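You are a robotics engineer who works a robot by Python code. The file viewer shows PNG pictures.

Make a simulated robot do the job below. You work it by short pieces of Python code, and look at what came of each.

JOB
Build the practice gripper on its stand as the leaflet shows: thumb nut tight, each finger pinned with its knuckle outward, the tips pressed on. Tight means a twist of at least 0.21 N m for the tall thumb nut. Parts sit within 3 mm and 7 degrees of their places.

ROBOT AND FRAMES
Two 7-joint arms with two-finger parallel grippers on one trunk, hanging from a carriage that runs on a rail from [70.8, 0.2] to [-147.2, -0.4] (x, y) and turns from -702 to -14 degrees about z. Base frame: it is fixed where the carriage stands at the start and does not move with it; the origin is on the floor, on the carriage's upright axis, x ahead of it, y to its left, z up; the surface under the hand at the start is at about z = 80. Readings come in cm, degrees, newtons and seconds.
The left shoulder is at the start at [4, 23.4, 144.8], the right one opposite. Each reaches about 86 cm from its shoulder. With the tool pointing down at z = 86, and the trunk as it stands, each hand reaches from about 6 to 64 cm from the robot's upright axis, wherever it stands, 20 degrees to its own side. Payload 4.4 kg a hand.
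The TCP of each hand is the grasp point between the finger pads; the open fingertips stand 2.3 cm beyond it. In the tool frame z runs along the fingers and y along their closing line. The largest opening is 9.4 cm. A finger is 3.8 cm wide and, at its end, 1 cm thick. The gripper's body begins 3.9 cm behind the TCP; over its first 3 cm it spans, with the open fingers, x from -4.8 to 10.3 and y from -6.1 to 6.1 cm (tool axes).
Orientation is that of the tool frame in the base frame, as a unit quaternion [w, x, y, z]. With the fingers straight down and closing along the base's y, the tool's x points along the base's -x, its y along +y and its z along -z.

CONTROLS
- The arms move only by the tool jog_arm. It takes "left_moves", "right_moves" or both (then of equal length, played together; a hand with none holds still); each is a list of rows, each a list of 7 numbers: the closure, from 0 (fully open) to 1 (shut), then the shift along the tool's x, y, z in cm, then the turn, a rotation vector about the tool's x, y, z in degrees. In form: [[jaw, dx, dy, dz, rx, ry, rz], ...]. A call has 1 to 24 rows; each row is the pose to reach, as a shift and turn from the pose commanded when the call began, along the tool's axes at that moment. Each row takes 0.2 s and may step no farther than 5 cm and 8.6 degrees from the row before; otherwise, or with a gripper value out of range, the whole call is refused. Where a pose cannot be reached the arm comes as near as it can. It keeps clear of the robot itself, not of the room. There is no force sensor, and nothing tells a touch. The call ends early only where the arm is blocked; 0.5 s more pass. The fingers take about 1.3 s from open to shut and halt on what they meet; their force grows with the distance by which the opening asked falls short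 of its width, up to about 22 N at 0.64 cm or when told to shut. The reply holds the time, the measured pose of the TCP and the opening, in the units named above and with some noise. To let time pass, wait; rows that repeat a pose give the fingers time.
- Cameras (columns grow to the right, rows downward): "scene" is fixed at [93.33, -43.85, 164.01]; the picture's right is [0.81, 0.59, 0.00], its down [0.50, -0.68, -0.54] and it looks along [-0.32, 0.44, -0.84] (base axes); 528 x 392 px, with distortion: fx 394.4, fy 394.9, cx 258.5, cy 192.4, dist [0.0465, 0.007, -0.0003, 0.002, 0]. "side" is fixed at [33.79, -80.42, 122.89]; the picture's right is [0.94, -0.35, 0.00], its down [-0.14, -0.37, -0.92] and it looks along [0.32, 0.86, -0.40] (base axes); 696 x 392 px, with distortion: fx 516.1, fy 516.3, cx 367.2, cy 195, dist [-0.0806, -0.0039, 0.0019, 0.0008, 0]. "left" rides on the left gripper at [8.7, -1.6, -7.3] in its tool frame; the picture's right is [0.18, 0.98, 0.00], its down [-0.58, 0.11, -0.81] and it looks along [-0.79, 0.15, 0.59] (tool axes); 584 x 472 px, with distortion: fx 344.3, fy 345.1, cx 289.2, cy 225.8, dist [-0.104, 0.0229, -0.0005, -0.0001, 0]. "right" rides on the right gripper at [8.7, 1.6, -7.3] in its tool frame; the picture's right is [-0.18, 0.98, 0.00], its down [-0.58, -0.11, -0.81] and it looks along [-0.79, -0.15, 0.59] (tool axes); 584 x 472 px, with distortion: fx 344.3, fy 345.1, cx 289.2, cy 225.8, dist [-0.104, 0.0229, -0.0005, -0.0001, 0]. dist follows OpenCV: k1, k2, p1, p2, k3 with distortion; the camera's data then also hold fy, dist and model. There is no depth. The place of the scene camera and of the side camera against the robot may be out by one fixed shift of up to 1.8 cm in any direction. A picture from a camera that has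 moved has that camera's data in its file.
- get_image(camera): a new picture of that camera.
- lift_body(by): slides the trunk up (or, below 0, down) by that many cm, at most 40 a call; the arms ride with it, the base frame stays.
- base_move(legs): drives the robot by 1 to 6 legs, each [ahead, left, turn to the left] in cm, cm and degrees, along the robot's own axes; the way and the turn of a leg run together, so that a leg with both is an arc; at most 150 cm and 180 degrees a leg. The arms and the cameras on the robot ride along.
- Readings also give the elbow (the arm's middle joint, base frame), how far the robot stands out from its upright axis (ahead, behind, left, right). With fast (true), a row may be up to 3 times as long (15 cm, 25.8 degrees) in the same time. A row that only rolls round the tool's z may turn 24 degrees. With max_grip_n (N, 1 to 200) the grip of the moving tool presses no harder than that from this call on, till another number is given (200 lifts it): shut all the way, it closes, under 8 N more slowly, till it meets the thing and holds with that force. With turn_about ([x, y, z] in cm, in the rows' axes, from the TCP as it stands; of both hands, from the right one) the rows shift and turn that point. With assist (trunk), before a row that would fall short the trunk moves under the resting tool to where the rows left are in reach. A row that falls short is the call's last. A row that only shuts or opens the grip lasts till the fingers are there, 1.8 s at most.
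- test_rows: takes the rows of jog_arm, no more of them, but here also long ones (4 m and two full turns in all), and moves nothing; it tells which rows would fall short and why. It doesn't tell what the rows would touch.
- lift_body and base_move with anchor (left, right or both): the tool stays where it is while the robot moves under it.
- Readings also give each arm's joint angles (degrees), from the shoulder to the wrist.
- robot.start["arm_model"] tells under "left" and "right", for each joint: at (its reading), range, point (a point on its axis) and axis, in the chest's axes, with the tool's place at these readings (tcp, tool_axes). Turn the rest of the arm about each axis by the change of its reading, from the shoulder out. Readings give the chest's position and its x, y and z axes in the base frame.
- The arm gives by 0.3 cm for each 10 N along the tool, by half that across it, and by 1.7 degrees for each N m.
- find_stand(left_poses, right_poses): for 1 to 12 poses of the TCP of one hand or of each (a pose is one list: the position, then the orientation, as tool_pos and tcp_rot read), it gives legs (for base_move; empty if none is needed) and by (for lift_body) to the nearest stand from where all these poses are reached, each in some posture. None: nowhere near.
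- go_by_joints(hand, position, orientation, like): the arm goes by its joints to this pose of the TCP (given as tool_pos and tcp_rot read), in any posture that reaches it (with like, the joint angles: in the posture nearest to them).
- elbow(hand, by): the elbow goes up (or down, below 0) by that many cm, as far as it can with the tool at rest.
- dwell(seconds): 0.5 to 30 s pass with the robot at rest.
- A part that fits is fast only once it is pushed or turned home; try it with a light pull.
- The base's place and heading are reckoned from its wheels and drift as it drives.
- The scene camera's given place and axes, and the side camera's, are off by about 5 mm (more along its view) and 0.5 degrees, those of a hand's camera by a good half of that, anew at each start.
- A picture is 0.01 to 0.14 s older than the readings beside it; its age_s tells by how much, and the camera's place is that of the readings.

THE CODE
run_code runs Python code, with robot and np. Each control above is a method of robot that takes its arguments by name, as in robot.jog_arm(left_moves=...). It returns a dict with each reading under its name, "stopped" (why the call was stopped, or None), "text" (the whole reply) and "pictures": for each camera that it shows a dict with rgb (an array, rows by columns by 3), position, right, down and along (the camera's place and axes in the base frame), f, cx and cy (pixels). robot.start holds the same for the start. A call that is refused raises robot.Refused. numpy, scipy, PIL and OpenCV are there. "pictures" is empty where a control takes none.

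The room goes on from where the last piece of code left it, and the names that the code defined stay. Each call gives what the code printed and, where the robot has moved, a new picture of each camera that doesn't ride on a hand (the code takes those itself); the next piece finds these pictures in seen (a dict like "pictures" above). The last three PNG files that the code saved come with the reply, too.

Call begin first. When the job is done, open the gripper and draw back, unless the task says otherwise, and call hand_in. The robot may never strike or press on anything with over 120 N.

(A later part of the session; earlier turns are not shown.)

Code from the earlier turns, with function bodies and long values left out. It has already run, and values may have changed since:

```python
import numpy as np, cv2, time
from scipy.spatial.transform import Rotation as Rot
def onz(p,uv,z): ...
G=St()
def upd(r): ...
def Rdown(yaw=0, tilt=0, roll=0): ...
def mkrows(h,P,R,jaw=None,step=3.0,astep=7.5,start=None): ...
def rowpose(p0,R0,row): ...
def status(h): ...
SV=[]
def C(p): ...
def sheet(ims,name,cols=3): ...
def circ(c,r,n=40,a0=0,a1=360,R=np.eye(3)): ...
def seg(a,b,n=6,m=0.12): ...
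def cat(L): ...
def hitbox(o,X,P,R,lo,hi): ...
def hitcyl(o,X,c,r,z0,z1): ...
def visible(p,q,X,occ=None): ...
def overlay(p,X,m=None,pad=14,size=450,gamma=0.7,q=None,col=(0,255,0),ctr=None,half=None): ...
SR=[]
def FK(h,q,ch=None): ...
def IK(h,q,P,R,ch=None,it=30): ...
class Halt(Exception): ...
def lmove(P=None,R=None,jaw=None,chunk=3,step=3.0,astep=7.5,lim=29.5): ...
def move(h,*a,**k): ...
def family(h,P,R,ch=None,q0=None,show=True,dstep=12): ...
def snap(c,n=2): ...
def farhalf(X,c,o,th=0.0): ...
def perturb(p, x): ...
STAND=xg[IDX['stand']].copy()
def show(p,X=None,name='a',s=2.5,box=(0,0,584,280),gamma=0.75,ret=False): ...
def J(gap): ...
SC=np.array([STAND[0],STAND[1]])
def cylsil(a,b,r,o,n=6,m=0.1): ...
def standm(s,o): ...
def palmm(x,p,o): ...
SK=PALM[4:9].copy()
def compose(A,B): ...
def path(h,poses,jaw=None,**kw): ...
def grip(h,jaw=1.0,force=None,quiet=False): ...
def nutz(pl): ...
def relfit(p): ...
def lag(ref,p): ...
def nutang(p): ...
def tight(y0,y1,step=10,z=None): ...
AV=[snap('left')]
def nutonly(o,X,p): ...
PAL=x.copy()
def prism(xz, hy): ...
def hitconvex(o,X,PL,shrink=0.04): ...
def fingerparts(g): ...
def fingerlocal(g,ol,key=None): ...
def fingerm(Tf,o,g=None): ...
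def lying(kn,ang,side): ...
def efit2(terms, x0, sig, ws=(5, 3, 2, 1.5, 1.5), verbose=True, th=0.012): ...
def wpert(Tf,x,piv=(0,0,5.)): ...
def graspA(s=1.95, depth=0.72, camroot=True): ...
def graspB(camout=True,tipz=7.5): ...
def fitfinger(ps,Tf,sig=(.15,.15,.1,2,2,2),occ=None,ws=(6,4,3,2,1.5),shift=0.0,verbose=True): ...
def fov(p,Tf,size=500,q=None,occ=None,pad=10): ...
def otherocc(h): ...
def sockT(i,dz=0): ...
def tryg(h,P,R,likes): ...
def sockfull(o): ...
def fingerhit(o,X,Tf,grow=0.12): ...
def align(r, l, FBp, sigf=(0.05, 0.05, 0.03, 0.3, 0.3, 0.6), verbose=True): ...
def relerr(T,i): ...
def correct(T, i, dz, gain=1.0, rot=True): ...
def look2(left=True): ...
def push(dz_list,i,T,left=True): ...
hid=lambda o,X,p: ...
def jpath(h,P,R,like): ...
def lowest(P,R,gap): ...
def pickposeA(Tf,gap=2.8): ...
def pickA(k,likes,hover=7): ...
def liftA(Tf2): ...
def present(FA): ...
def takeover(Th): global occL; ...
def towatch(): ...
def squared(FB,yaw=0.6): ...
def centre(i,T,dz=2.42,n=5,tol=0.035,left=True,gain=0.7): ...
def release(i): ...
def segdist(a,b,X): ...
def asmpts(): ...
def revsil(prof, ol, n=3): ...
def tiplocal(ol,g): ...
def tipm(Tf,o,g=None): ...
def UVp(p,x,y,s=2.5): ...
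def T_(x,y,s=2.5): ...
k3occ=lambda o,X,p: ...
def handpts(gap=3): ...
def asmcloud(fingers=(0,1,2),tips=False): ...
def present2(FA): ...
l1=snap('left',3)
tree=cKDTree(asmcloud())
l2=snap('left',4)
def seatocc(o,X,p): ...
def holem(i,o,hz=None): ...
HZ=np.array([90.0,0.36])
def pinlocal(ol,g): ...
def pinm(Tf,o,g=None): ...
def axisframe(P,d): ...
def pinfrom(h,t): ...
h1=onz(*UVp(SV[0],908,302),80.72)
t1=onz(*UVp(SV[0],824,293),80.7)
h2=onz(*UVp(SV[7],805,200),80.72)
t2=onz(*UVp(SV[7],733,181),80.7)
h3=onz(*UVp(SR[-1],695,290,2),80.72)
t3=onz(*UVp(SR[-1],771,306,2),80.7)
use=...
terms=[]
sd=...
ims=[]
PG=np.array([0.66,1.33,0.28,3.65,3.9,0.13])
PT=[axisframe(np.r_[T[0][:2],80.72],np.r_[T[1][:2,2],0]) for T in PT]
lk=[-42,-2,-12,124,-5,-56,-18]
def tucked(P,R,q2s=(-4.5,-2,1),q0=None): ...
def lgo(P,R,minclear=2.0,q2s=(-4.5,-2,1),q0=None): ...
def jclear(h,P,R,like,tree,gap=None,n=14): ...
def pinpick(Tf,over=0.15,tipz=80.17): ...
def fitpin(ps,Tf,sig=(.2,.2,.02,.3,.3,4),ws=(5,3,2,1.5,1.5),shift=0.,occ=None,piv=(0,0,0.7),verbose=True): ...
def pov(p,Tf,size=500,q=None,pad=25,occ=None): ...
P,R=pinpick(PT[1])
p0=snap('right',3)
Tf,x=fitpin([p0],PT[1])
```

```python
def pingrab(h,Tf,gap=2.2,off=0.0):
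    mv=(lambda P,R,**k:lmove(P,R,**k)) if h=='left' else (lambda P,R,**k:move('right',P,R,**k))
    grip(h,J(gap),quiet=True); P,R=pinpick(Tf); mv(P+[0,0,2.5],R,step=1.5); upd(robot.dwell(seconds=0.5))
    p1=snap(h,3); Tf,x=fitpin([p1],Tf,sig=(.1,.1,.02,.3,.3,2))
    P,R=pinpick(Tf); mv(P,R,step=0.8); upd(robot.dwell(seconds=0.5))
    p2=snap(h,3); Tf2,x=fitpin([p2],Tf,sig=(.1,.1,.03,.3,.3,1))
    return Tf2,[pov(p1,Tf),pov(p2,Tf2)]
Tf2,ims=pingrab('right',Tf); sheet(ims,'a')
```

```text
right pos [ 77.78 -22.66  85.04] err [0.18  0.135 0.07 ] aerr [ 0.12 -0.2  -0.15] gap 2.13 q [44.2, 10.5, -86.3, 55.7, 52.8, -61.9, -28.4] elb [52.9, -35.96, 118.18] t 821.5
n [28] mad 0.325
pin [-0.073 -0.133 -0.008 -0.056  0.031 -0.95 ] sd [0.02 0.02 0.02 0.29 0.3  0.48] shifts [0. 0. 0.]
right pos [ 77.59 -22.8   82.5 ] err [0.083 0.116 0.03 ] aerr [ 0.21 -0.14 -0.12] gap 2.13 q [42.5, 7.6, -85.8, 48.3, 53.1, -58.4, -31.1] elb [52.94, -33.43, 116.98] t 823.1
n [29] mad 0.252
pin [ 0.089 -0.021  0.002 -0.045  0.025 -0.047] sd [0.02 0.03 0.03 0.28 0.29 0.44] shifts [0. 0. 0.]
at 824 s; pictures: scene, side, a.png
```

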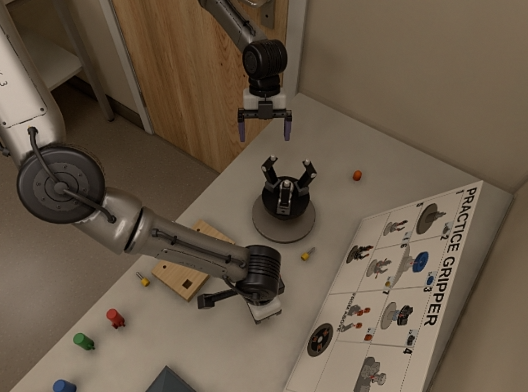

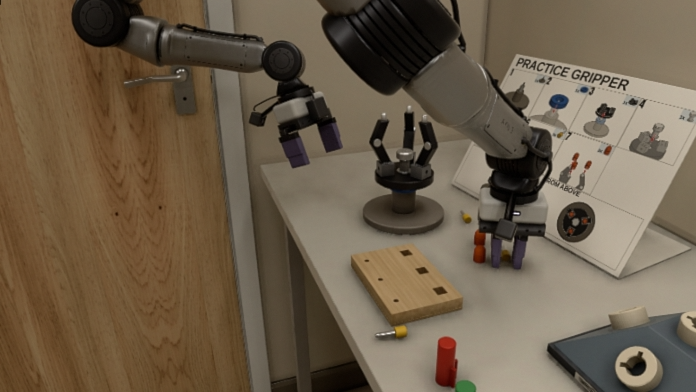

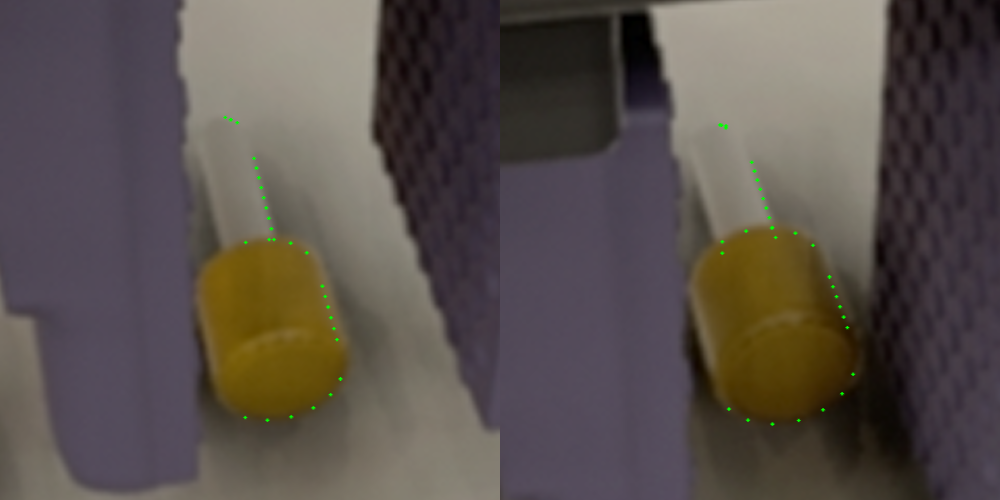

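```python
def pinclose(h,Tf2):
    P,R=pinpick(Tf2); move(h,P,R,step=0.5,quiet=True); grip(h,1,6,quiet=True); g=grip(h,1,200)
    if not 1.15<g<1.45: raise Halt('odd grip')
    move(h,P+[0,0,1],step=0.4,quiet=True); move(h,P+[0,0,6],step=1.5,quiet=True); print('gap',G.last[h+'_finger_gap'])
    return (np.array([-(1.9+0.15-PG[1]),0,P[2]-80.72]),np.array([[0,0,-1.],[0,-1,0],[-1,0,0]]))
PH=pinclose('right',Tf2); print(PH,np.linalg.det(PH[1]))
def holeframe(i):
    P,R=sockT(i); c=P+R@[SK[1],0,0]; c[2]=HZ[0]; return c,R
def pinpose(i,s,side,rho,PH,d=(0,0)):
    c,Rs=holeframe(i); u,t,up=Rs.T; z=side*t*np.sin(np.radians(rho))-up*np.cos(np.radians(rho)); R=np.stack([u,np.cross(z,u),z],1)
    ax=R@PH[1][:,2]; R=Rot.align_vectors([-u],[ax])[0].as_matrix()@R
    return c+u*(PG[4]-s)+t*d[0]+up*d[1]-R@PH[0],R
for i,side in((0,-1),(1,1)):
    for rho in(50,60,70):
        out=[]
        for s in(1.5,1.9,2.2):
            P,R=pinpose(i,s,side,rho,PH); H=P+handpts(1.3)@R.T; out.append(round(tree.query(H)[0].min(),2))
        q,e,el=IK('right',G.last['right_joint angles'],P,R,it=100); print(i,rho,R[:,2].round(2),out,q.round(0),round(e,2),el.round(0))
```

```text
grip right gap 1.29
gap 1.29
(array([-0.72,  0.  ,  1.75]), array([[ 0.,  0., -1.],
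       [ 0., -1.,  0.],
       [-1.,  0.,  0.]])) 1.0
0 50 [ 0.04  0.77 -0.64] [np.float64(0.67), np.float64(0.52), np.float64(0.22)] [ 16.  18. -67.  89.  68. -50.  24.] 0.0 [ 38. -36. 110.]
0 60 [ 0.04  0.87 -0.5 ] [np.float64(0.89), np.float64(0.5), np.float64(0.22)] [ 14.  17. -64.  84.  83. -48.   8.] 0.0 [ 36. -35. 110.]
0 70 [ 0.05  0.94 -0.34] [np.float64(0.91), np.float64(0.53), np.float64(0.28)] [ 12.  16. -59.  78.  98. -51.  -8.] 0.0 [ 36. -34. 109.]
1 50 [ 0.68  0.35 -0.64] [np.float64(0.67), np.float64(0.52), np.float64(0.22)] [ 36.  21. -98.  90. -14. -37. -21.] 0.0 [ 46. -40. 115.]
1 60 [ 0.77  0.4  -0.5 ] [np.float64(0.93), np.float64(0.56), np.float64(0.33)] [ 29.  22. -90.  88. -35. -29. -11.] 0.0 [ 42. -39. 113.]
1 70 [ 0.84  0.43 -0.34] [np.float64(0.91), np.float64(0.53), np.float64(0.27)] [ 18.  20. -78.  83. -66. -20.   8.] 0.0 [ 37. -37. 111.]
at 829 s; pictures: scene, side
```

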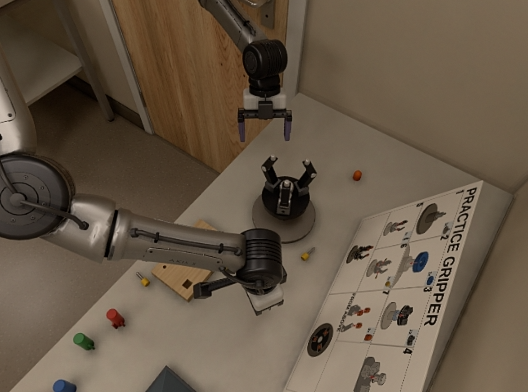

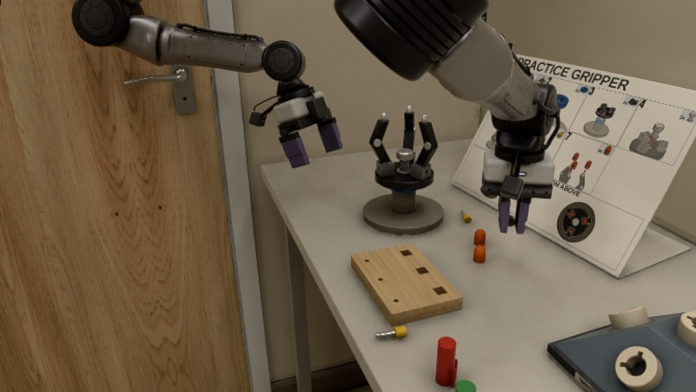

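```python
def lineclear(h,P,R,extra=None,gap=None,tr=None):
    cur=G.cmd[h]; H=handpts(gap or G.last[h+'_finger_gap']); tr=tr or tree
    if extra is not None: H=np.r_[H,extra]
    d=[];z=[]
    for row in mkrows(h,P,R,step=1,astep=4):
        a,b=rowpose(*cur,row); W=a+H@b.T; d.append(tr.query(W)[0].min()); z.append(W[:,2].min())
    return min(d),min(z)
def smove(h,P,R=None,need=1.5,extra=None,**k):
    R=G.cmd[h][1] if R is None else R; d,z=lineclear(h,np.array(P,float),R,extra); print('  clear %.1f min z %.1f'%(d,z))
    if d<need: raise Halt('clearance')
    lmove(P,R,**k) if h=='left' else move(h,P,R,**k)
pinpts=np.array([PH[0]+PH[1][:,2]*s for s in(1,2,3,3.9)])
smove('right',[68,-24,96],Rdown(45),extra=pinpts)
P,R=pinpose(0,-3.5,-1,60,PH)
smove('right',P+[0,-9,3],R,extra=pinpts); smove('right',P,R,extra=pinpts,step=2)
P,R=pinpose(0,-0.5,-1,60,PH); smove('right',P,R,step=1)
r,l=look2()
def stat_terms(p,cam,idx,occ):
    so=lambda o,X,p:occ(o,X,p)|hitcyl(o,X,SC,5.3,87.3,89.1)|hitcyl(o,X,SC,2.8,85.9,87.4)|hitcyl(o,X,SC,2.0,81.6,86)
    def holes(x,o):
        L=[holem(i,o) for i in range(3)]; X,Tn=cat([a[:2] for a in L]); return X,Tn,np.concatenate([a[2] for a in L])
    return [(p,lambda x,o:sockfull(o),cam,idx,occ),(p,holes,cam,idx,occ),(p,lambda x,o:standm(STAND,o),cam,idx,so)]
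def pinhit(o,X,Tf):
    return hitbox(o,X,*Tf,[-.75,-.75,-.1],[.75,.75,1.45])|hitbox(o,X,*Tf,[-.4,-.4,1.3],[.4,.4,4.0])
PINS=[]
def alignpin(h,own,obs,PH,i,sigp=(.04,.04,.04,1.5,1.5,1.5),half=60,verbose=True):
    Tf0=compose(own['cmd'],PH); Pr=own['cmd'][0]; oc=otherocc(h); c,Rs=holeframe(i)
    def Tf(x):
        T=wpert(Tf0,x[6:12],(0,0,0.6)); Rw=Rot.from_rotvec(x[3:6],degrees=True).as_matrix(); return Rw@(T[0]-Pr)+Pr+x[:3],Rw@T[1]
    def occS(o,X,p):
        m=seatocc(o,X,p)|oc(o,X,p)|pinhit(o,X,Tf0)
        for T in PINS: m|=pinhit(o,X,T)
        return m
    occP=lambda o,X,p: oc(o,X,p)|((X-c)@Rs[:,0]<0.15)|hitbox(o,X,*sockT(i,2.26),[-1.3,-1.4,-2.2],[1.25,1.4,0.1])|seatocc(o,X,p)
    c0=lambda x:perturb(own,x[:6]); c1=lambda x:perturb(obs,x[12:18])
    terms=stat_terms(own,c0,range(6),occS)+[(own,lambda x,o:pinm(Tf(x),o),c0,range(12),occP)]+stat_terms(obs,c1,range(12,18),occS)+[(obs,lambda x,o:pinm(Tf(x),o),c1,range(18),occP)]
    x,sd=efit2(terms,np.zeros(18),np.r_[[.1,.1,.1,.15,.15,.15],sigp,[.1,.1,.1,.15,.15,.15]],ws=(4,3,2,1.5,1.5),verbose=verbose)
    T=Tf(x); tip=Rs.T@(T[0]+T[1][:,2]*PG[4]-c); ax=np.degrees(Rs.T@T[1][:,2])
    print('depth %.2f tip t %.3f up %.3f axis t %.1f up %.1f'%(-tip[0],tip[1],tip[2],ax[1],ax[2]),'hand',x[:3].round(2),'inhand',x[6:12].round(2),'obs',x[12:15].round(2))
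    ims=[]
    for k in(0,4):
        p=terms[k][0]; q=terms[k][2](x); o=q['position']; XX=[]
        for t in terms[k:k+4]:
            X,Tn,m=t[1](x,o); XX.append(X[m&visible(p,q,X,t[4])])
        ims.append(overlay(p,np.concatenate(XX),q=q,size=600,ctr=c+Rs[:,0]*0.8,half=half*(1.7 if k==0 else 0.8),gamma=0.6))
    return tip,ax,x,ims
tip,ax,x,ims=alignpin('right',r,l,PH,0); sheet(ims,'a')
```

```text
clear 10.7 min z 86.7
right pos [ 68.21 -23.97  96.1 ] err [0.21 0.03 0.1 ] aerr [-0.06 -0.15  0.18] gap 1.29 q [43.3, 30.5, -83.6, 99.0, 47.2, -79.1, 4.9] elb [45.72, -46.93, 120.65] t 830.8
  clear 7.9 min z 91.2
right pos [ 56.61 -11.73  93.86] err [ 0.068 -0.05  -0.015] aerr [ 0.06  0.07 -0.11] gap 1.29 q [12.7, 34.1, -64.4, 98.9, 90.2, -46.6, 6.9] elb [31.24, -43.51, 113.38] t 833.5
  clear 3.3 min z 88.2
right pos [56.72 -2.66 90.95] err [0.178 0.02  0.075] aerr [-0.1   0.03 -0.26] gap 1.29 q [12.1, 23.2, -69.8, 92.0, 81.3, -41.7, 11.7] elb [33.37, -37.84, 110.31] t 835.0
  clear 2.6 min z 88.2
right pos [59.65 -2.78 90.93] err [0.111 0.044 0.055] aerr [ 0.    0.03 -0.26] gap 1.29 q [14.6, 20.8, -68.7, 88.3, 83.7, -43.7, 10.4] elb [35.48, -36.76, 110.23] t 836.0
n [0, 0, 0, 2, 41, 10, 61, 34] mad 0.287
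depth -0.42 tip t -0.174 up 0.031 axis t -1.3 up 0.9 hand [ 0.07  0.09 -0.02] inhand [ 0.02  0.01 -0.   -0.05 -0.88  1.25] obs [-0.15  0.16 -0.02]
at 836 s; pictures: scene, side, a.png
```

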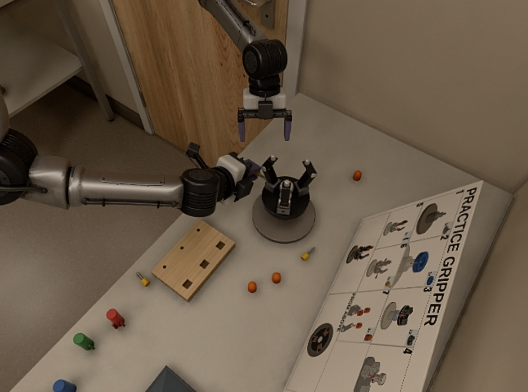

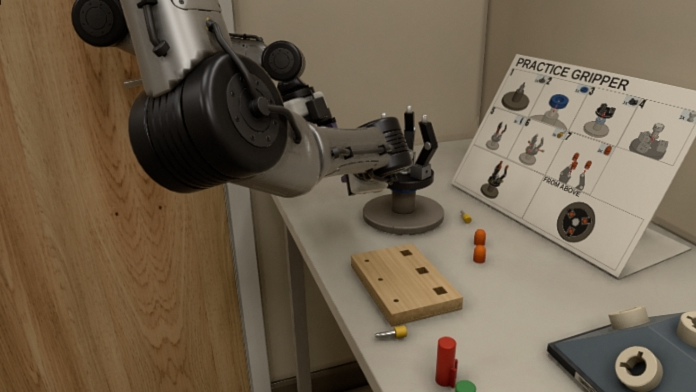

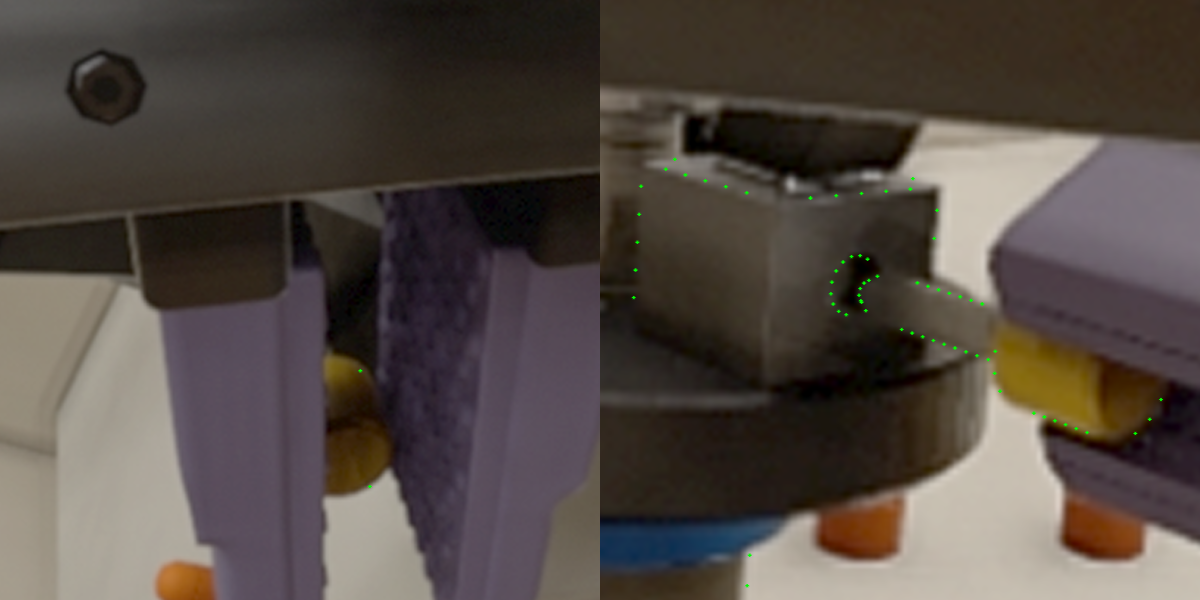

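```python
DG=np.array([5.2,88.85,87.4,2.75,86.0])  # disc radius, top z (rim), bottom z, ring radius, ring bottom z
def discm(o,g=None):
    g=DG if g is None else g; c=PAL[:2]; L=[];M=[]
    l=circ([*c,g[1]],g[0]-0.03,90); L.append(l); M.append(farhalf(l[0],c,o,0.1) if o[2]>g[1]+1.5 else np.zeros(90,bool))
    l=circ([*c,g[2]],g[0]-0.03,90); L.append(l); M.append(~farhalf(l[0],c,o,-0.35))
    L.append(cylsil([*c,g[2]+.1],[*c,g[1]-.1],g[0],o,5)); M.append(np.ones(10,bool))
    X,Tn=cat(L); m=np.concatenate(M)
    for i in range(3): m&=~hitbox(o,X,*sockT(i,2.26),[-1.35,-1.45,-2.2],[1.35,1.45,0.1])
    m&=~hitcyl(o,X,c,1.65,89.1,93)
    return X,Tn,m
_sockfull=sockfull
def sockfull(o):
    X,Tn,m=palmm(PAL,None,o); L=[(X,Tn)]; M=[m&(o[2]>PAL[3]+2.5)]
    for i in range(3):
        P,R=sockT(i,2.26); ol=R.T@(o-P); ol_n=ol/np.linalg.norm(ol)
        for sx in(1,-1):
            for sy in(1,-1):
                a=np.array([sx*(SK[1]-.015),sy*(SK[2]-.015),0]); L.append(seg(P+R@a,P+R@(a-[0,0,2.0]),7,.12)); f1=sx*(ol[0]-a[0])>0; f2=sy*(ol[1]-a[1])>0
                M.append(np.full(7,f1|f2))
        for a,b,n in(((SK[1],SK[2]),(SK[1],-SK[2]),0),((SK[1],SK[2]),(-SK[1],SK[2]),1),((SK[1],-SK[2]),(-SK[1],-SK[2]),2)):
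            L.append(seg(P+R@[*a,0],P+R@[*b,0],6,.12)); M.append(np.full(6,(o[2]<=PAL[3]+2.5) and [ol_n[0],ol_n[1],-ol_n[1]][n]>0.3))
    X,Tn=cat(L); m=np.concatenate(M)
    for i in range(3):
        P,R=sockT(i,2.26); m&=~hitbox(o,X,P,R,[-1.15,-1.25,-2.2],[1.15,1.25,-0.05])
    m&=~hitcyl(o,X,PAL[:2],1.65,91.2,93.0)&~hitcyl(o,X,PAL[:2],1.05,89,91.3)
    return X,Tn,m
vs=[l1,l2,AV[0],AV[1]]; terms=[]
for k,p in enumerate(vs):
    cam_=lambda x,p=p,k=k:perturb(p,x[3+6*k:9+6*k]); oc=seatocc if k<2 else (lambda o,X,p:np.zeros(len(X),bool))
    terms+=stat_terms(p,cam_,range(3+6*k,9+6*k),oc)+[(p,lambda x,o:discm(o,x[:3]),cam_,[0,1,2]+list(range(3+6*k,9+6*k)),oc)]
x,sd=efit2(terms,np.r_[DG[:3],np.zeros(24)],np.r_[.15,.15,.15,[.1,.1,.1,.15,.15,.15]*4]); print(x[:3],sd[:3]); print(x[3:].reshape(4,6)); DG[:3]=x[:3]
_st=stat_terms
def stat_terms(p,cam,idx,occ):
    a=_st(p,cam,idx,occ); f=a[0][1]
    def both(x,o):
        A=sockfull(o);B=discm(o); return np.r_[A[0],B[0]],np.r_[A[1],B[1]],np.r_[A[2],B[2]]
    return [(p,both,cam,idx,occ)]+a[1:]
tip,ax,x,ims=alignpin('right',r,l,PH,0); sheet([show(r,None,s=2,ret=True),ims[1]],'a',2); upd(robot.dwell(seconds=0.5))
```

```text
n [67, 16, 63, 54, 60, 14, 51, 45, 154, 0, 7, 29, 158, 0, 8, 40] mad 0.225
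[ 5.308 88.853 87.333] [0.008 0.019 0.011]
[[-0.188  0.057 -0.069 -0.058  0.115 -0.069]
 [-0.082  0.053 -0.027  0.002  0.23   0.048]
 [-0.011  0.004  0.     0.013 -0.107  0.15 ]
 [ 0.002  0.018 -0.086 -0.091  0.261 -0.505]]
n [0, 0, 0, 3, 100, 10, 61, 33] mad 0.3
depth -0.44 tip t -0.178 up 0.023 axis t -1.5 up 1.2 hand [ 0.04  0.09 -0.05] inhand [ 0.02 -0.   -0.   -0.06 -1.2   1.46] obs [-0.19  0.19 -0.04]
at 837 s; pictures: scene, side
```

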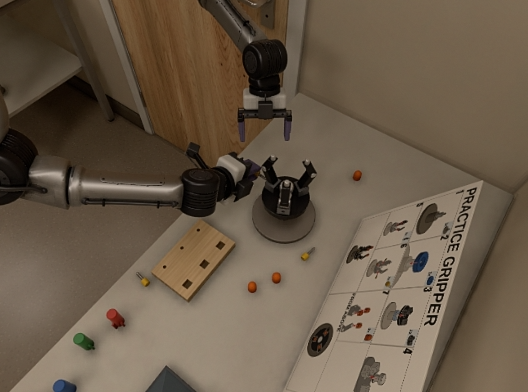

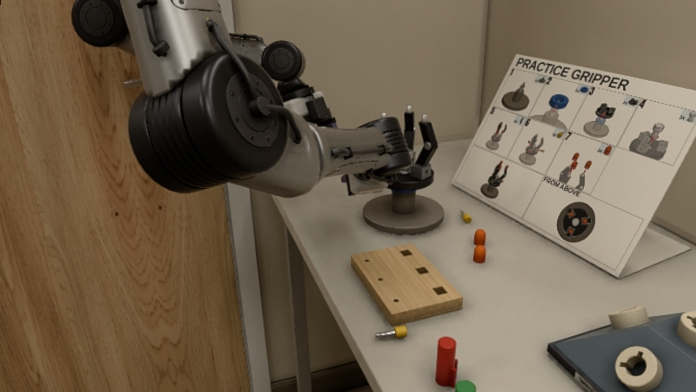

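```python
sheet([show(r,None,s=1.7,ret=True),ims[1]],'g',2)
```

```text
at 837 s; pictures: g.png
```

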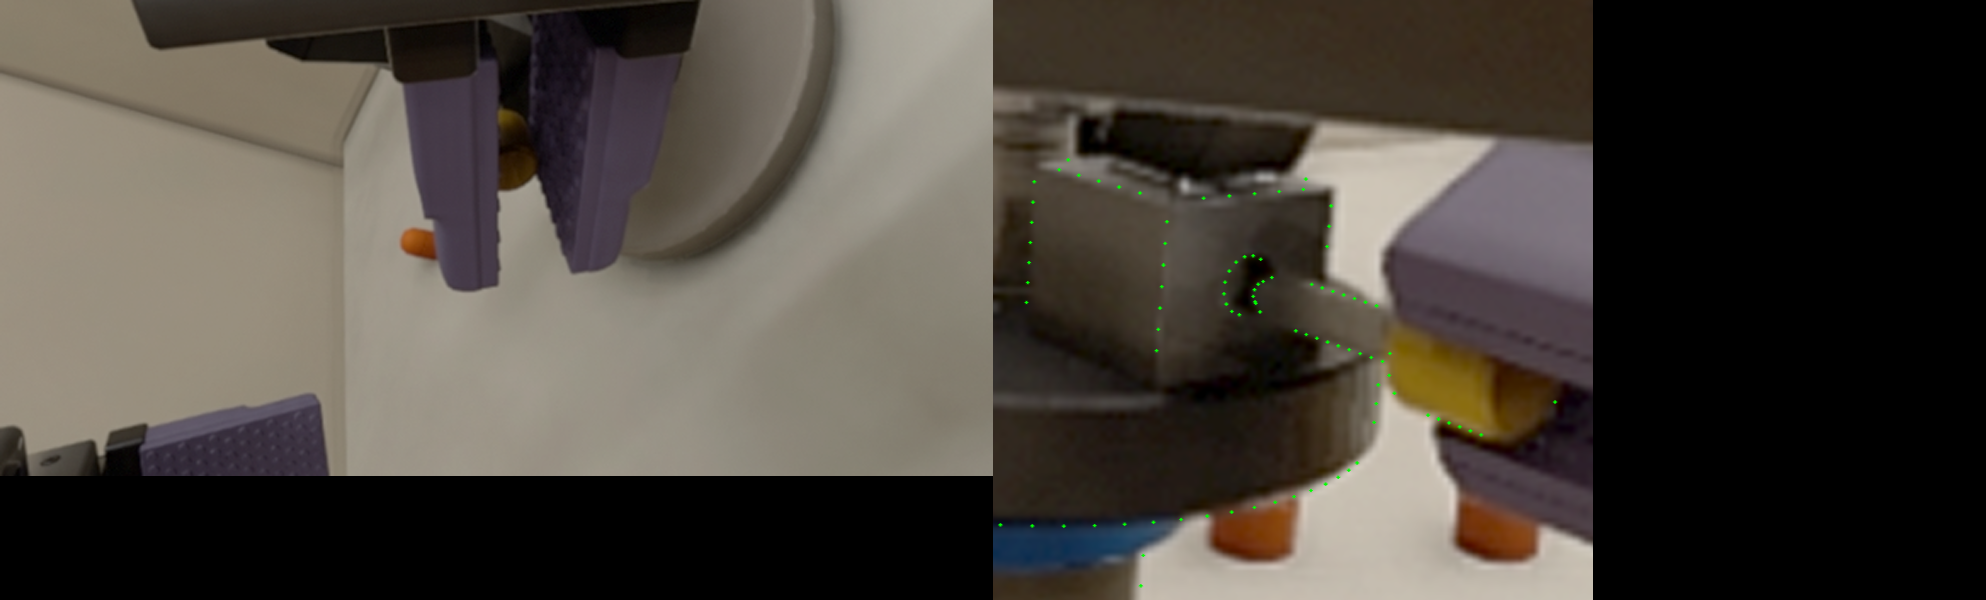

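View /workdir/runs/start0/g.png

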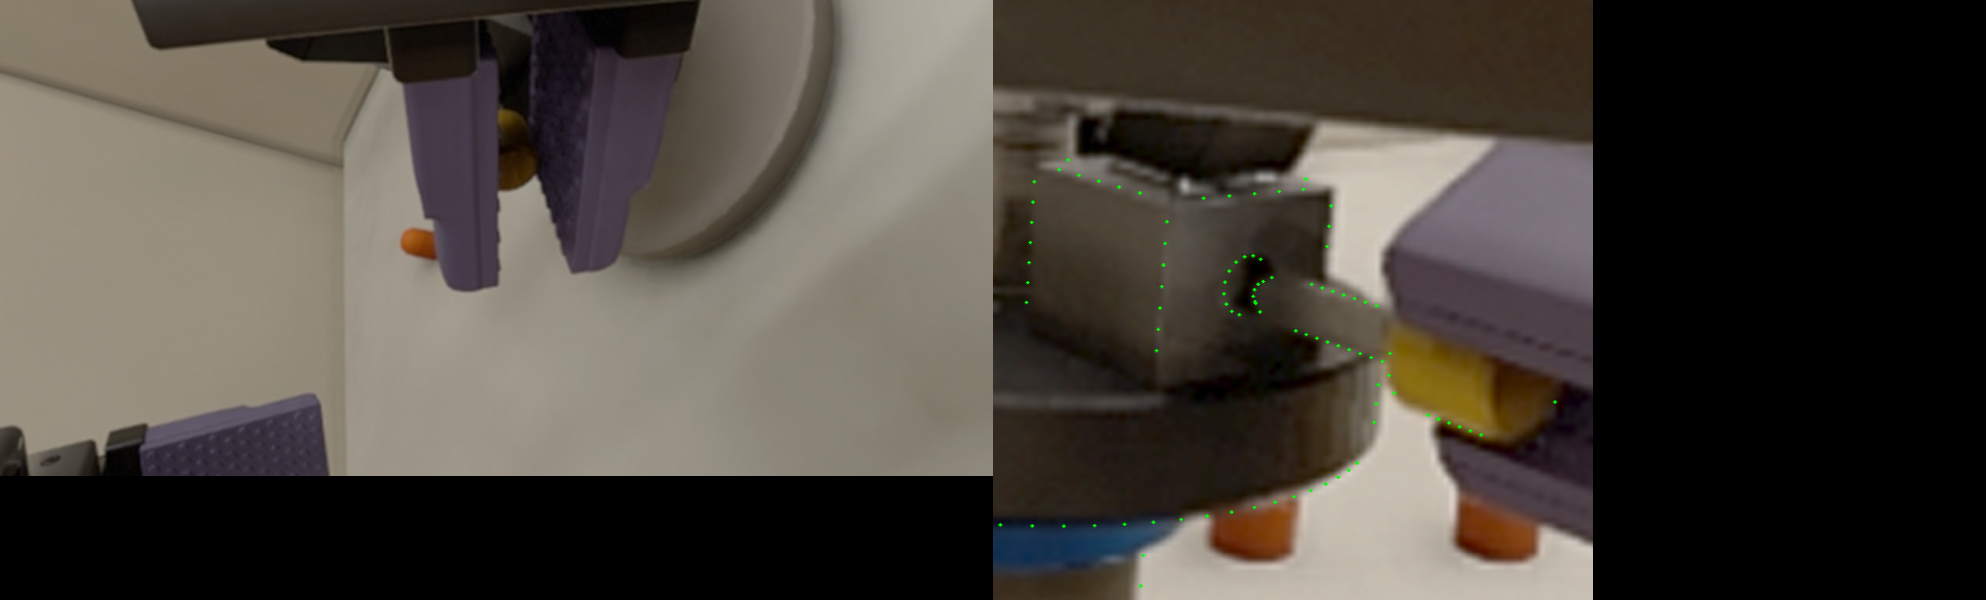

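```python
dd=np.array([0.14,-0.02])
def pinstep(h,i,s,side,dd,rho=60,step=0.3):
    P,R=pinpose(i,s,side,rho,PH,dd); move(h,P,R,step=step,quiet=True); upd(robot.dwell(seconds=0.5))
    own=snap(h,2); obs=snap('left' if h=='right' else 'right',4)
    print('asked %.2f'%s,end=' '); tip,ax,x,ims=alignpin(h,own,obs,PH,i,verbose=False); c,Rs=holeframe(i)
    return tip,ax,x,overlay(obs,np.zeros((1,3))+[0,0,500],size=450,ctr=c+Rs[:,0]*0.9,half=38,gamma=0.55)
ims=[]
for s in(-0.3,-0.05):
    tip,ax,x,im=pinstep('right',0,s,-1,dd); ims.append(im)
sheet(ims,'h')
```

```text
asked -0.30 depth -0.22 tip t -0.038 up -0.070 axis t -1.1 up 0.8 hand [ 0.06  0.1  -0.09] inhand [ 0.02  0.01 -0.   -0.04 -0.75  1.12] obs [-0.2   0.2  -0.03]
asked -0.05 depth 0.03 tip t 0.121 up -0.096 axis t -0.1 up 0.5 hand [ 0.06  0.02 -0.1 ] inhand [ 0.02 -0.01 -0.01 -0.02 -0.51  0.06] obs [-0.2   0.2  -0.03]
at 839 s; pictures: scene, side, h.png
```

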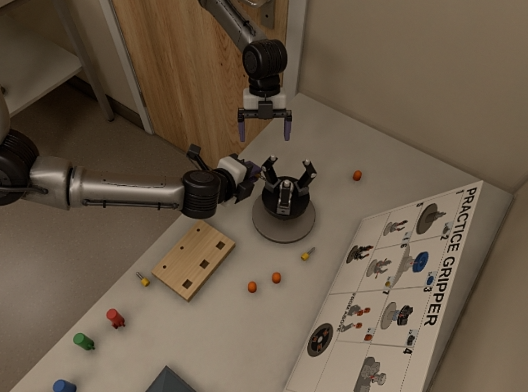

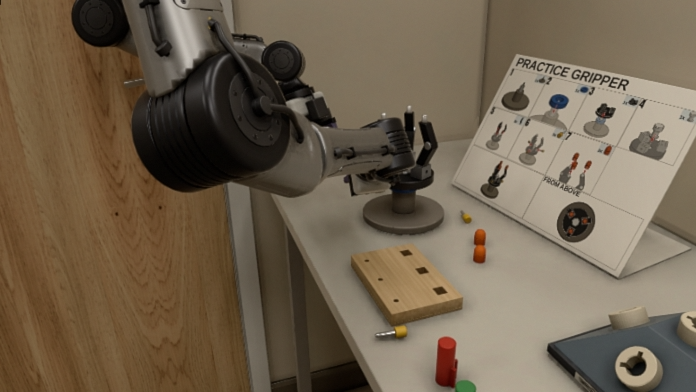

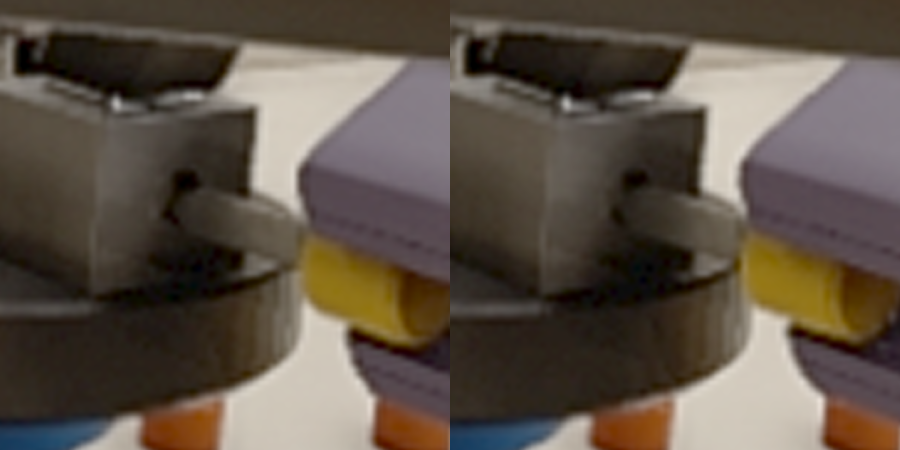

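```python
import inspect
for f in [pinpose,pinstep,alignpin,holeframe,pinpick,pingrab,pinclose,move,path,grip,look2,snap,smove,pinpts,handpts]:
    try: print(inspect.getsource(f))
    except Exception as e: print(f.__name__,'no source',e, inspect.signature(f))
print(PH, dd, PINS if 'PINS' in globals() else None)
status()
```

```text
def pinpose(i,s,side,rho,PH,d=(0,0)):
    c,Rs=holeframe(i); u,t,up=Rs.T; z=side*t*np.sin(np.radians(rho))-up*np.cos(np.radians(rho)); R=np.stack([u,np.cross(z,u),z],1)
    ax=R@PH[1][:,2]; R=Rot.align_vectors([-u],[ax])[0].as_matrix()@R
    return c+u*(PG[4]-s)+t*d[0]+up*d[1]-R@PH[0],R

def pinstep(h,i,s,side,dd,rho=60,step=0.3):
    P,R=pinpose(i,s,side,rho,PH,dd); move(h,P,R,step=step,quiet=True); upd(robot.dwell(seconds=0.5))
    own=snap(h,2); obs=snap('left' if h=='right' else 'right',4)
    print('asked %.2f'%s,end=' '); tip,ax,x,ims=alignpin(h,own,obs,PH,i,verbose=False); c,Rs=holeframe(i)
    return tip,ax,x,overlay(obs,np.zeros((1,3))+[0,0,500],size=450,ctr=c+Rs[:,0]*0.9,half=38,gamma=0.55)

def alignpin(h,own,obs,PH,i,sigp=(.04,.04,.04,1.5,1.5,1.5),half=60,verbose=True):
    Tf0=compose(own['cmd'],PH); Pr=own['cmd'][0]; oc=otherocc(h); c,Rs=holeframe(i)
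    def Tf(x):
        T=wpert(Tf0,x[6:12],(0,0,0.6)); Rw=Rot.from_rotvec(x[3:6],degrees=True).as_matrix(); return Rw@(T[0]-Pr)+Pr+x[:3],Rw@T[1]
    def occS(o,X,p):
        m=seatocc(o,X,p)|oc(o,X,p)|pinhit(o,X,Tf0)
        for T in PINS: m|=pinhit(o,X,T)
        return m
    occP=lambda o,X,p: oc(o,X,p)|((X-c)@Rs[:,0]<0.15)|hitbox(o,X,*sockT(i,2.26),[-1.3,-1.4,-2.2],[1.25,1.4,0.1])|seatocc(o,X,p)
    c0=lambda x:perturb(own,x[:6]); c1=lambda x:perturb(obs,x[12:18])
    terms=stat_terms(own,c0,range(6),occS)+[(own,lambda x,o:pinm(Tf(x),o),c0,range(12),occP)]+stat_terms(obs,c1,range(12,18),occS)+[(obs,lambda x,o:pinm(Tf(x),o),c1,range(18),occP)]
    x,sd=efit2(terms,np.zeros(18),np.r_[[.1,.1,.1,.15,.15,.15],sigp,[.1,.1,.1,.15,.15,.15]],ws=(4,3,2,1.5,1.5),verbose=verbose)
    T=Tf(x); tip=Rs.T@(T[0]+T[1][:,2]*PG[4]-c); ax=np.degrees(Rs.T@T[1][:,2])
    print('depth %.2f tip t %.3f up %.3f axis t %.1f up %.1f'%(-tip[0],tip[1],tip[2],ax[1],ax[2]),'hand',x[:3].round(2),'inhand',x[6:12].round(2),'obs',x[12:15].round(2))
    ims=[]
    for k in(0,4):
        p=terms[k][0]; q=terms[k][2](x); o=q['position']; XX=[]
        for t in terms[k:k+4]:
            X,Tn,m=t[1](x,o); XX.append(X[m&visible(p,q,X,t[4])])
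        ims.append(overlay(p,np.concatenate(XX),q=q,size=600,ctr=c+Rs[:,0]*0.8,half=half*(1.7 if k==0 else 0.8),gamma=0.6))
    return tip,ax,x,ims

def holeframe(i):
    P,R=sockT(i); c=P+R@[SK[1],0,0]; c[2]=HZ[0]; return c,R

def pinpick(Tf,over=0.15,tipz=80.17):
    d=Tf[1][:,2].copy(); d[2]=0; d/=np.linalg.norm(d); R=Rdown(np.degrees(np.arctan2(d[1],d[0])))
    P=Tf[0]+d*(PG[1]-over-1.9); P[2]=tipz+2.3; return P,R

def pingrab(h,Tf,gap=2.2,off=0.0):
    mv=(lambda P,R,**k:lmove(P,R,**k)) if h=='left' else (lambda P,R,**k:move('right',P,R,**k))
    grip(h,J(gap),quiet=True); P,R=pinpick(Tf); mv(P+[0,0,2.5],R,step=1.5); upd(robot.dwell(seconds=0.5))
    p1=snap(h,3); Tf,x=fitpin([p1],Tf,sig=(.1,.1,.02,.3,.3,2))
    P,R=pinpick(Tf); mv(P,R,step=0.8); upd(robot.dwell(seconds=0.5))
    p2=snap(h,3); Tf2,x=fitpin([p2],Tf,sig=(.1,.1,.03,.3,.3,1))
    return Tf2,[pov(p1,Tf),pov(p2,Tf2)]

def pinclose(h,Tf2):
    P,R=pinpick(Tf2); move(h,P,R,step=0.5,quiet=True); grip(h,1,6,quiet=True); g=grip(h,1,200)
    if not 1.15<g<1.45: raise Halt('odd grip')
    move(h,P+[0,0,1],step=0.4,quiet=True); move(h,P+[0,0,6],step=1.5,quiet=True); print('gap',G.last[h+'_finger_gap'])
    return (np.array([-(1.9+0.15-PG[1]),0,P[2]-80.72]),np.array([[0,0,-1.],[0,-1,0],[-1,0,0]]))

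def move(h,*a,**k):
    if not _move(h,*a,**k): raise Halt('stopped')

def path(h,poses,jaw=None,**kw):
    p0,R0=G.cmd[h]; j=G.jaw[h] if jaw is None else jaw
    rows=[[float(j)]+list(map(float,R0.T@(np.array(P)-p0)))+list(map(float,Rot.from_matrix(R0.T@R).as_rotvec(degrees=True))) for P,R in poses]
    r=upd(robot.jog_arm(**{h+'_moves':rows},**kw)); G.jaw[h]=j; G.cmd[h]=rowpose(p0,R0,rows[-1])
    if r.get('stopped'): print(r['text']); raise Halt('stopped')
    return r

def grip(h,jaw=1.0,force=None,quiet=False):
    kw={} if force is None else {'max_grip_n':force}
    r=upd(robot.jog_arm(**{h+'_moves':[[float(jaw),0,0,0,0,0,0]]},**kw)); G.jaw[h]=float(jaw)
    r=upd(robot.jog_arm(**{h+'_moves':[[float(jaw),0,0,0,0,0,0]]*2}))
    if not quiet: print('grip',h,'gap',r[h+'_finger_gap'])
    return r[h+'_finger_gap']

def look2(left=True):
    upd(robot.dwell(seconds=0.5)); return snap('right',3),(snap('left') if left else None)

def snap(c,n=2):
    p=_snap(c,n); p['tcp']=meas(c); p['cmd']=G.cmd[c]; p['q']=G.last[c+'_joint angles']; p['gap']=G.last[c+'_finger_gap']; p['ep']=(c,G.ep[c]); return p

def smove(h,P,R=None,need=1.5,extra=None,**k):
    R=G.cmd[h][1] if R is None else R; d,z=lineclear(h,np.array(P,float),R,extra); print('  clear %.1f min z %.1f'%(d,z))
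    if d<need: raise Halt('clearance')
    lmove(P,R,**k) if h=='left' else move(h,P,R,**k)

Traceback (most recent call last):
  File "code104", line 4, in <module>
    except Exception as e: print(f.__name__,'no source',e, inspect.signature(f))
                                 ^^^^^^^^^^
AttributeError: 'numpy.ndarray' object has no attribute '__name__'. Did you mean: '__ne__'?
at 839 s; pictures: none, as the robot has not moved
```

```python
print(type(pinpts),type(handpts)); print(PH,dd,PINS,PG,HZ,SK)
status()
dd=[0.10,0.06]
ims=[]
for s in (-0.25,-0.05):
    tip,ax,x,im=pinstep('right',0,s,-1,dd); ims.append(im)
sheet(ims,'p2_a',2)
```

```text
<class 'numpy.ndarray'> <class 'function'>
(array([-0.72,  0.  ,  1.75]), array([[ 0.,  0., -1.],
       [ 0., -1.,  0.],
       [-1.,  0.,  0.]])) [ 0.14 -0.02] [] [0.66 1.33 0.28 3.65 3.9  0.13] [90.    0.36] [3.615 1.248 1.351 0.738 0.836]
Traceback (most recent call last):
  File "code105", line 2, in <module>
    status()
    ~~~~~~^^
TypeError: status() missing 1 required positional argument: 'h'
at 839 s; pictures: none, as the robot has not moved
```

```python
status('right'); status('left')
dd=[0.10,0.06]
ims=[]
for s in (-0.3,-0.05):
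    tip,ax,x,im=pinstep('right',0,s,-1,dd); ims.append(im)
sheet(ims,'p2_a',2)
```

```text
right pos [60.06 -3.01 90.95] err [ 0.079 -0.024  0.095] aerr [ 0.    0.03 -0.26] gap 1.29 q [14.9, 20.6, -68.4, 87.7, 84.3, -44.0, 9.8] elb [35.84, -36.5, 110.16] t 839.1
left pos [55.9   9.06 92.01] err [-0.1   0.06  0.01] aerr [-0.01  0.08  0.06] gap 9.39 q [-43.1, -4.9, -4.3, 123.5, 5.9, -62.3, -34.9] elb [22.79, 25.55, 115.33] t 839.1
asked -0.30 depth -0.20 tip t 0.028 up -0.007 axis t -1.0 up 0.8 hand [ 0.07  0.01 -0.1 ] inhand [ 0.03 -0.01 -0.01 -0.04 -0.76  1.05] obs [-0.19  0.19 -0.04]
asked -0.05 depth 0.03 tip t 0.106 up -0.033 axis t -0.0 up 0.7 hand [ 0.06 -0.   -0.12] inhand [ 0.02 -0.01 -0.01 -0.03 -0.65  0.02] obs [-0.21  0.2  -0.04]
at 841 s; pictures: scene, side, p2_a.png
```

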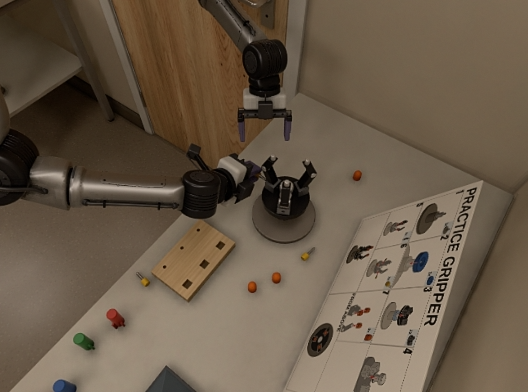

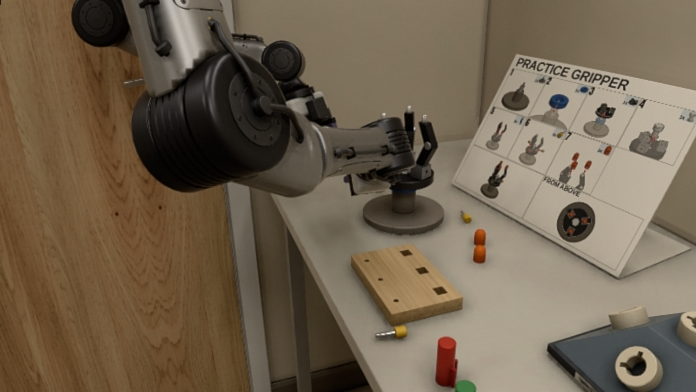

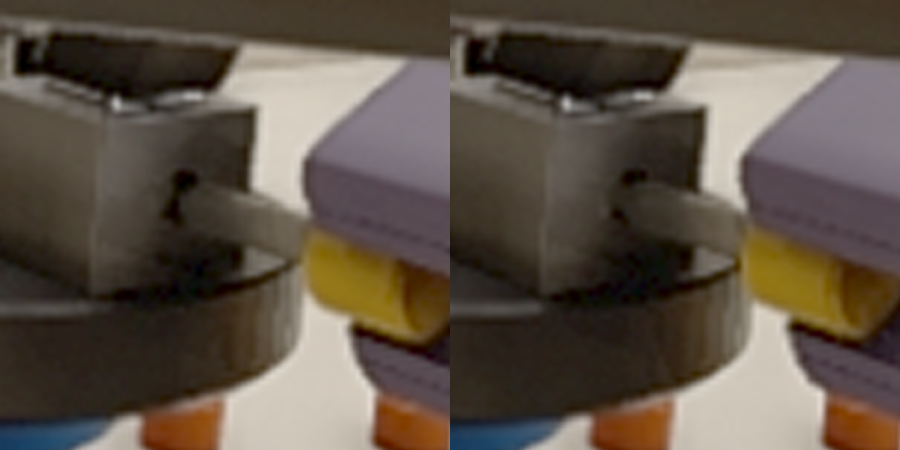

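```python
dd=[0.07,0.08]
ims=[]
for s in (0.25,0.55):
    tip,ax,x,im=pinstep('right',0,s,-1,dd,step=0.2); ims.append(im); status('right')
sheet(ims,'p2_b',2)
```

```text
asked 0.25 depth 0.31 tip t -0.013 up 0.040 axis t 0.2 up 0.8 hand [ 0.04  0.09 -0.09] inhand [ 0.02  0.01 -0.   -0.04 -0.84 -0.2 ] obs [-0.23  0.21 -0.04]
right pos [60.54 -2.92 91.03] err [0.256 0.011 0.075] aerr [ 0.16  0.12 -0.2 ] gap 1.29 q [15.2, 20.2, -68.3, 87.3, 84.4, -44.2, 9.9] elb [35.92, -36.68, 110.21] t 842.4
asked 0.55 depth 0.72 tip t 0.031 up -0.017 axis t 0.3 up 1.0 hand [ 0.14  0.05 -0.14] inhand [ 0.03  0.   -0.02 -0.05 -0.95 -0.33] obs [-0.21  0.21 -0.03]
right pos [60.75 -2.87 90.97] err [0.166 0.075 0.015] aerr [ 0.    0.13 -0.2 ] gap 1.29 q [15.5, 20.0, -68.2, 86.8, 84.6, -44.4, 9.7] elb [36.14, -36.44, 110.09] t 843.5
at 844 s; pictures: scene, side, p2_b.png
```

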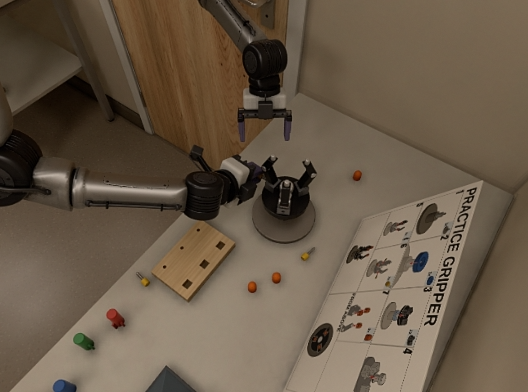

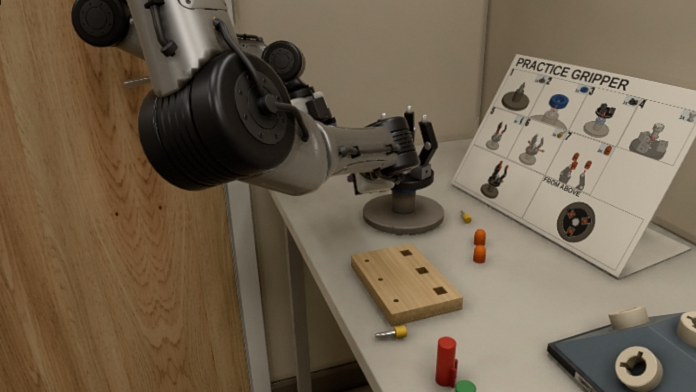

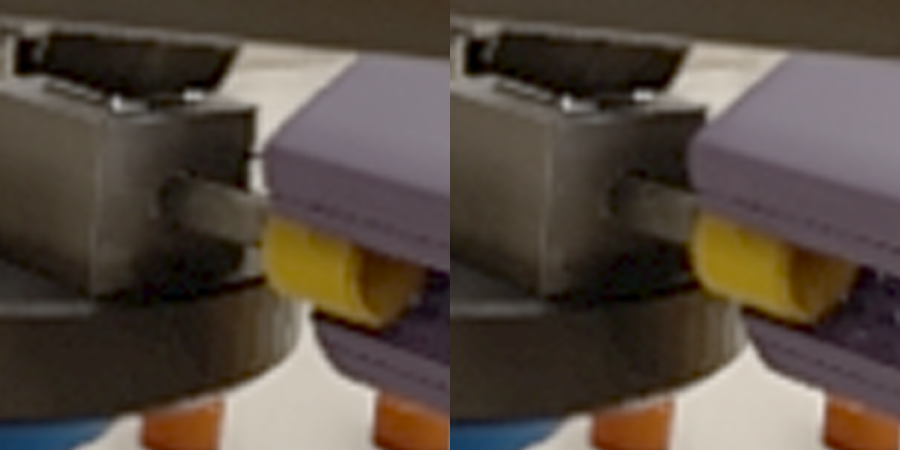

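```python
ims=[]
for s in (0.9,1.4,1.85):
    tip,ax,x,im=pinstep('right',0,s,-1,dd,step=0.2); ims.append(im); status('right')
    if -tip[0]<s-0.15: print('lag'); break
sheet(ims,'p2_c',3)
```

```text
asked 0.90 depth 1.02 tip t 0.049 up 0.032 axis t 0.4 up 0.9 hand [ 0.09  0.04 -0.09] inhand [ 0.03 -0.   -0.01 -0.04 -0.89 -0.37] obs [-0.19  0.2  -0.05]
right pos [61.13 -2.91 91.1 ] err [0.196 0.052 0.145] aerr [ 0.    0.07 -0.1 ] gap 1.29 q [15.7, 19.7, -68.1, 86.5, 84.7, -44.6, 9.7] elb [36.51, -36.24, 110.33] t 844.7
asked 1.40 depth 1.46 tip t 0.010 up -0.024 axis t 0.0 up -0.1 hand [ 0.03  0.05 -0.1 ] inhand [ 0.03  0.01  0.   -0.   -0.   -0.02] obs [-0.23  0.22 -0.04]
right pos [61.65 -3.   91.22] err [ 0.217 -0.014  0.265] aerr [ 0.01  0.17 -0.05] gap 1.29 q [16.2, 19.3, -67.8, 85.7, 85.3, -45.0, 9.1] elb [36.82, -36.37, 110.24] t 846.3
asked 1.85 depth 1.91 tip t 0.055 up -0.094 axis t 0.0 up -0.2 hand [ 0.04  0.01 -0.15] inhand [ 0.02  0.01 -0.01  0.01  0.11 -0.  ] obs [-0.18  0.21 -0.05]
right pos [62.03 -2.96 90.91] err [ 0.147  0.048 -0.045] aerr [ 0.01  0.17 -0.05] gap 1.29 q [16.5, 18.9, -67.7, 85.0, 85.6, -45.3, 8.9] elb [37.05, -36.09, 110.17] t 847.6
at 848 s; pictures: scene, side, p2_c.png
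```

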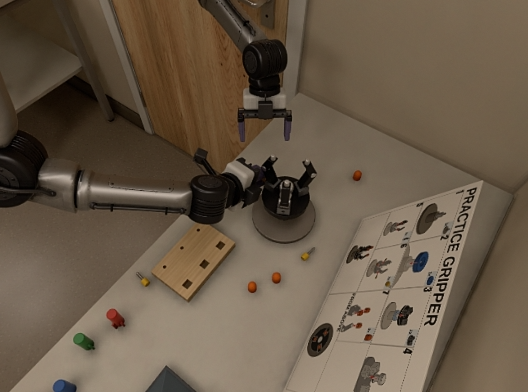

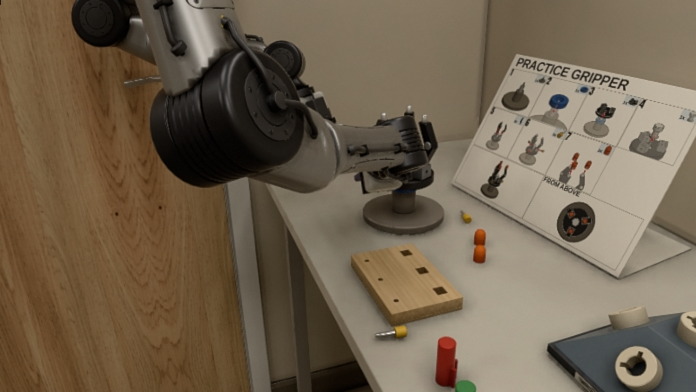

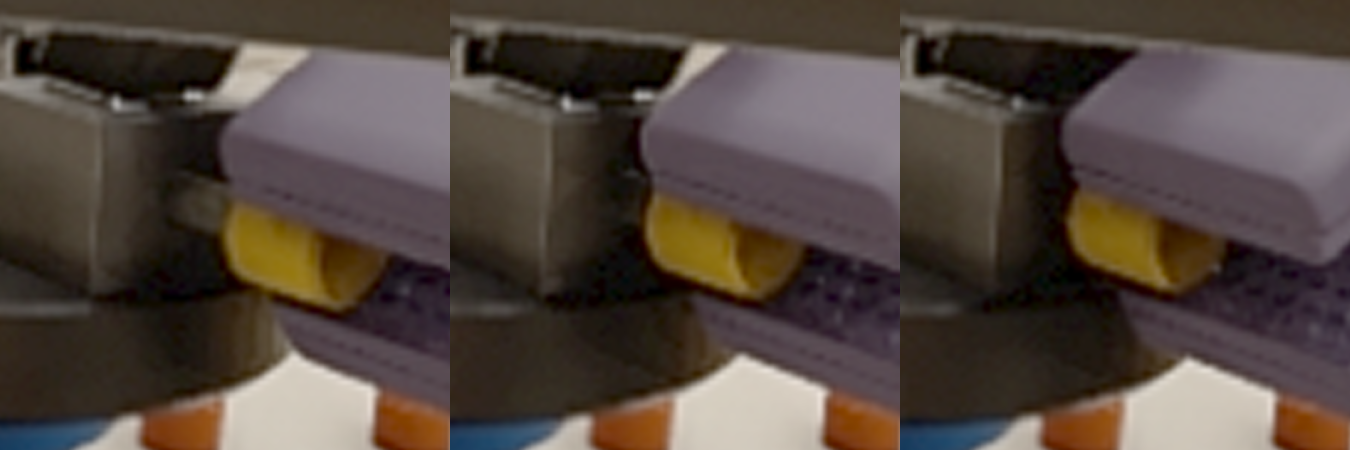

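```python
P,R=pinpose(0,2.05,-1,60,PH,dd); move('right',P,R,step=0.2,quiet=True)
grip('right',J(2.0))
c,Rs=holeframe(0); u=Rs[:,0]
PP=(np.array([-1.9,0,1.4]),PH[1])
move('right',P+u*2.0,R,step=0.5,quiet=True)
upd(robot.dwell(seconds=0.5))
o1=snap('left',4); w1=snap('right',2)
def seatpin(i,s=2.57):
    c,Rs=holeframe(i); u,t,up=Rs.T
    return (c+u*(PG[4]-s),np.stack([t,np.cross(-u,t),-u],1))
sheet([overlay(o1,np.zeros((1,3))+[0,0,500],size=600,ctr=c+u*0.9,half=60,gamma=0.55),overlay(w1,np.zeros((1,3))+[0,0,500],size=600,ctr=c+u*0.9,half=90,gamma=0.55)],'p2_d',2)
```

```text
grip right gap 1.96
at 851 s; pictures: scene, side, p2_d.png
```

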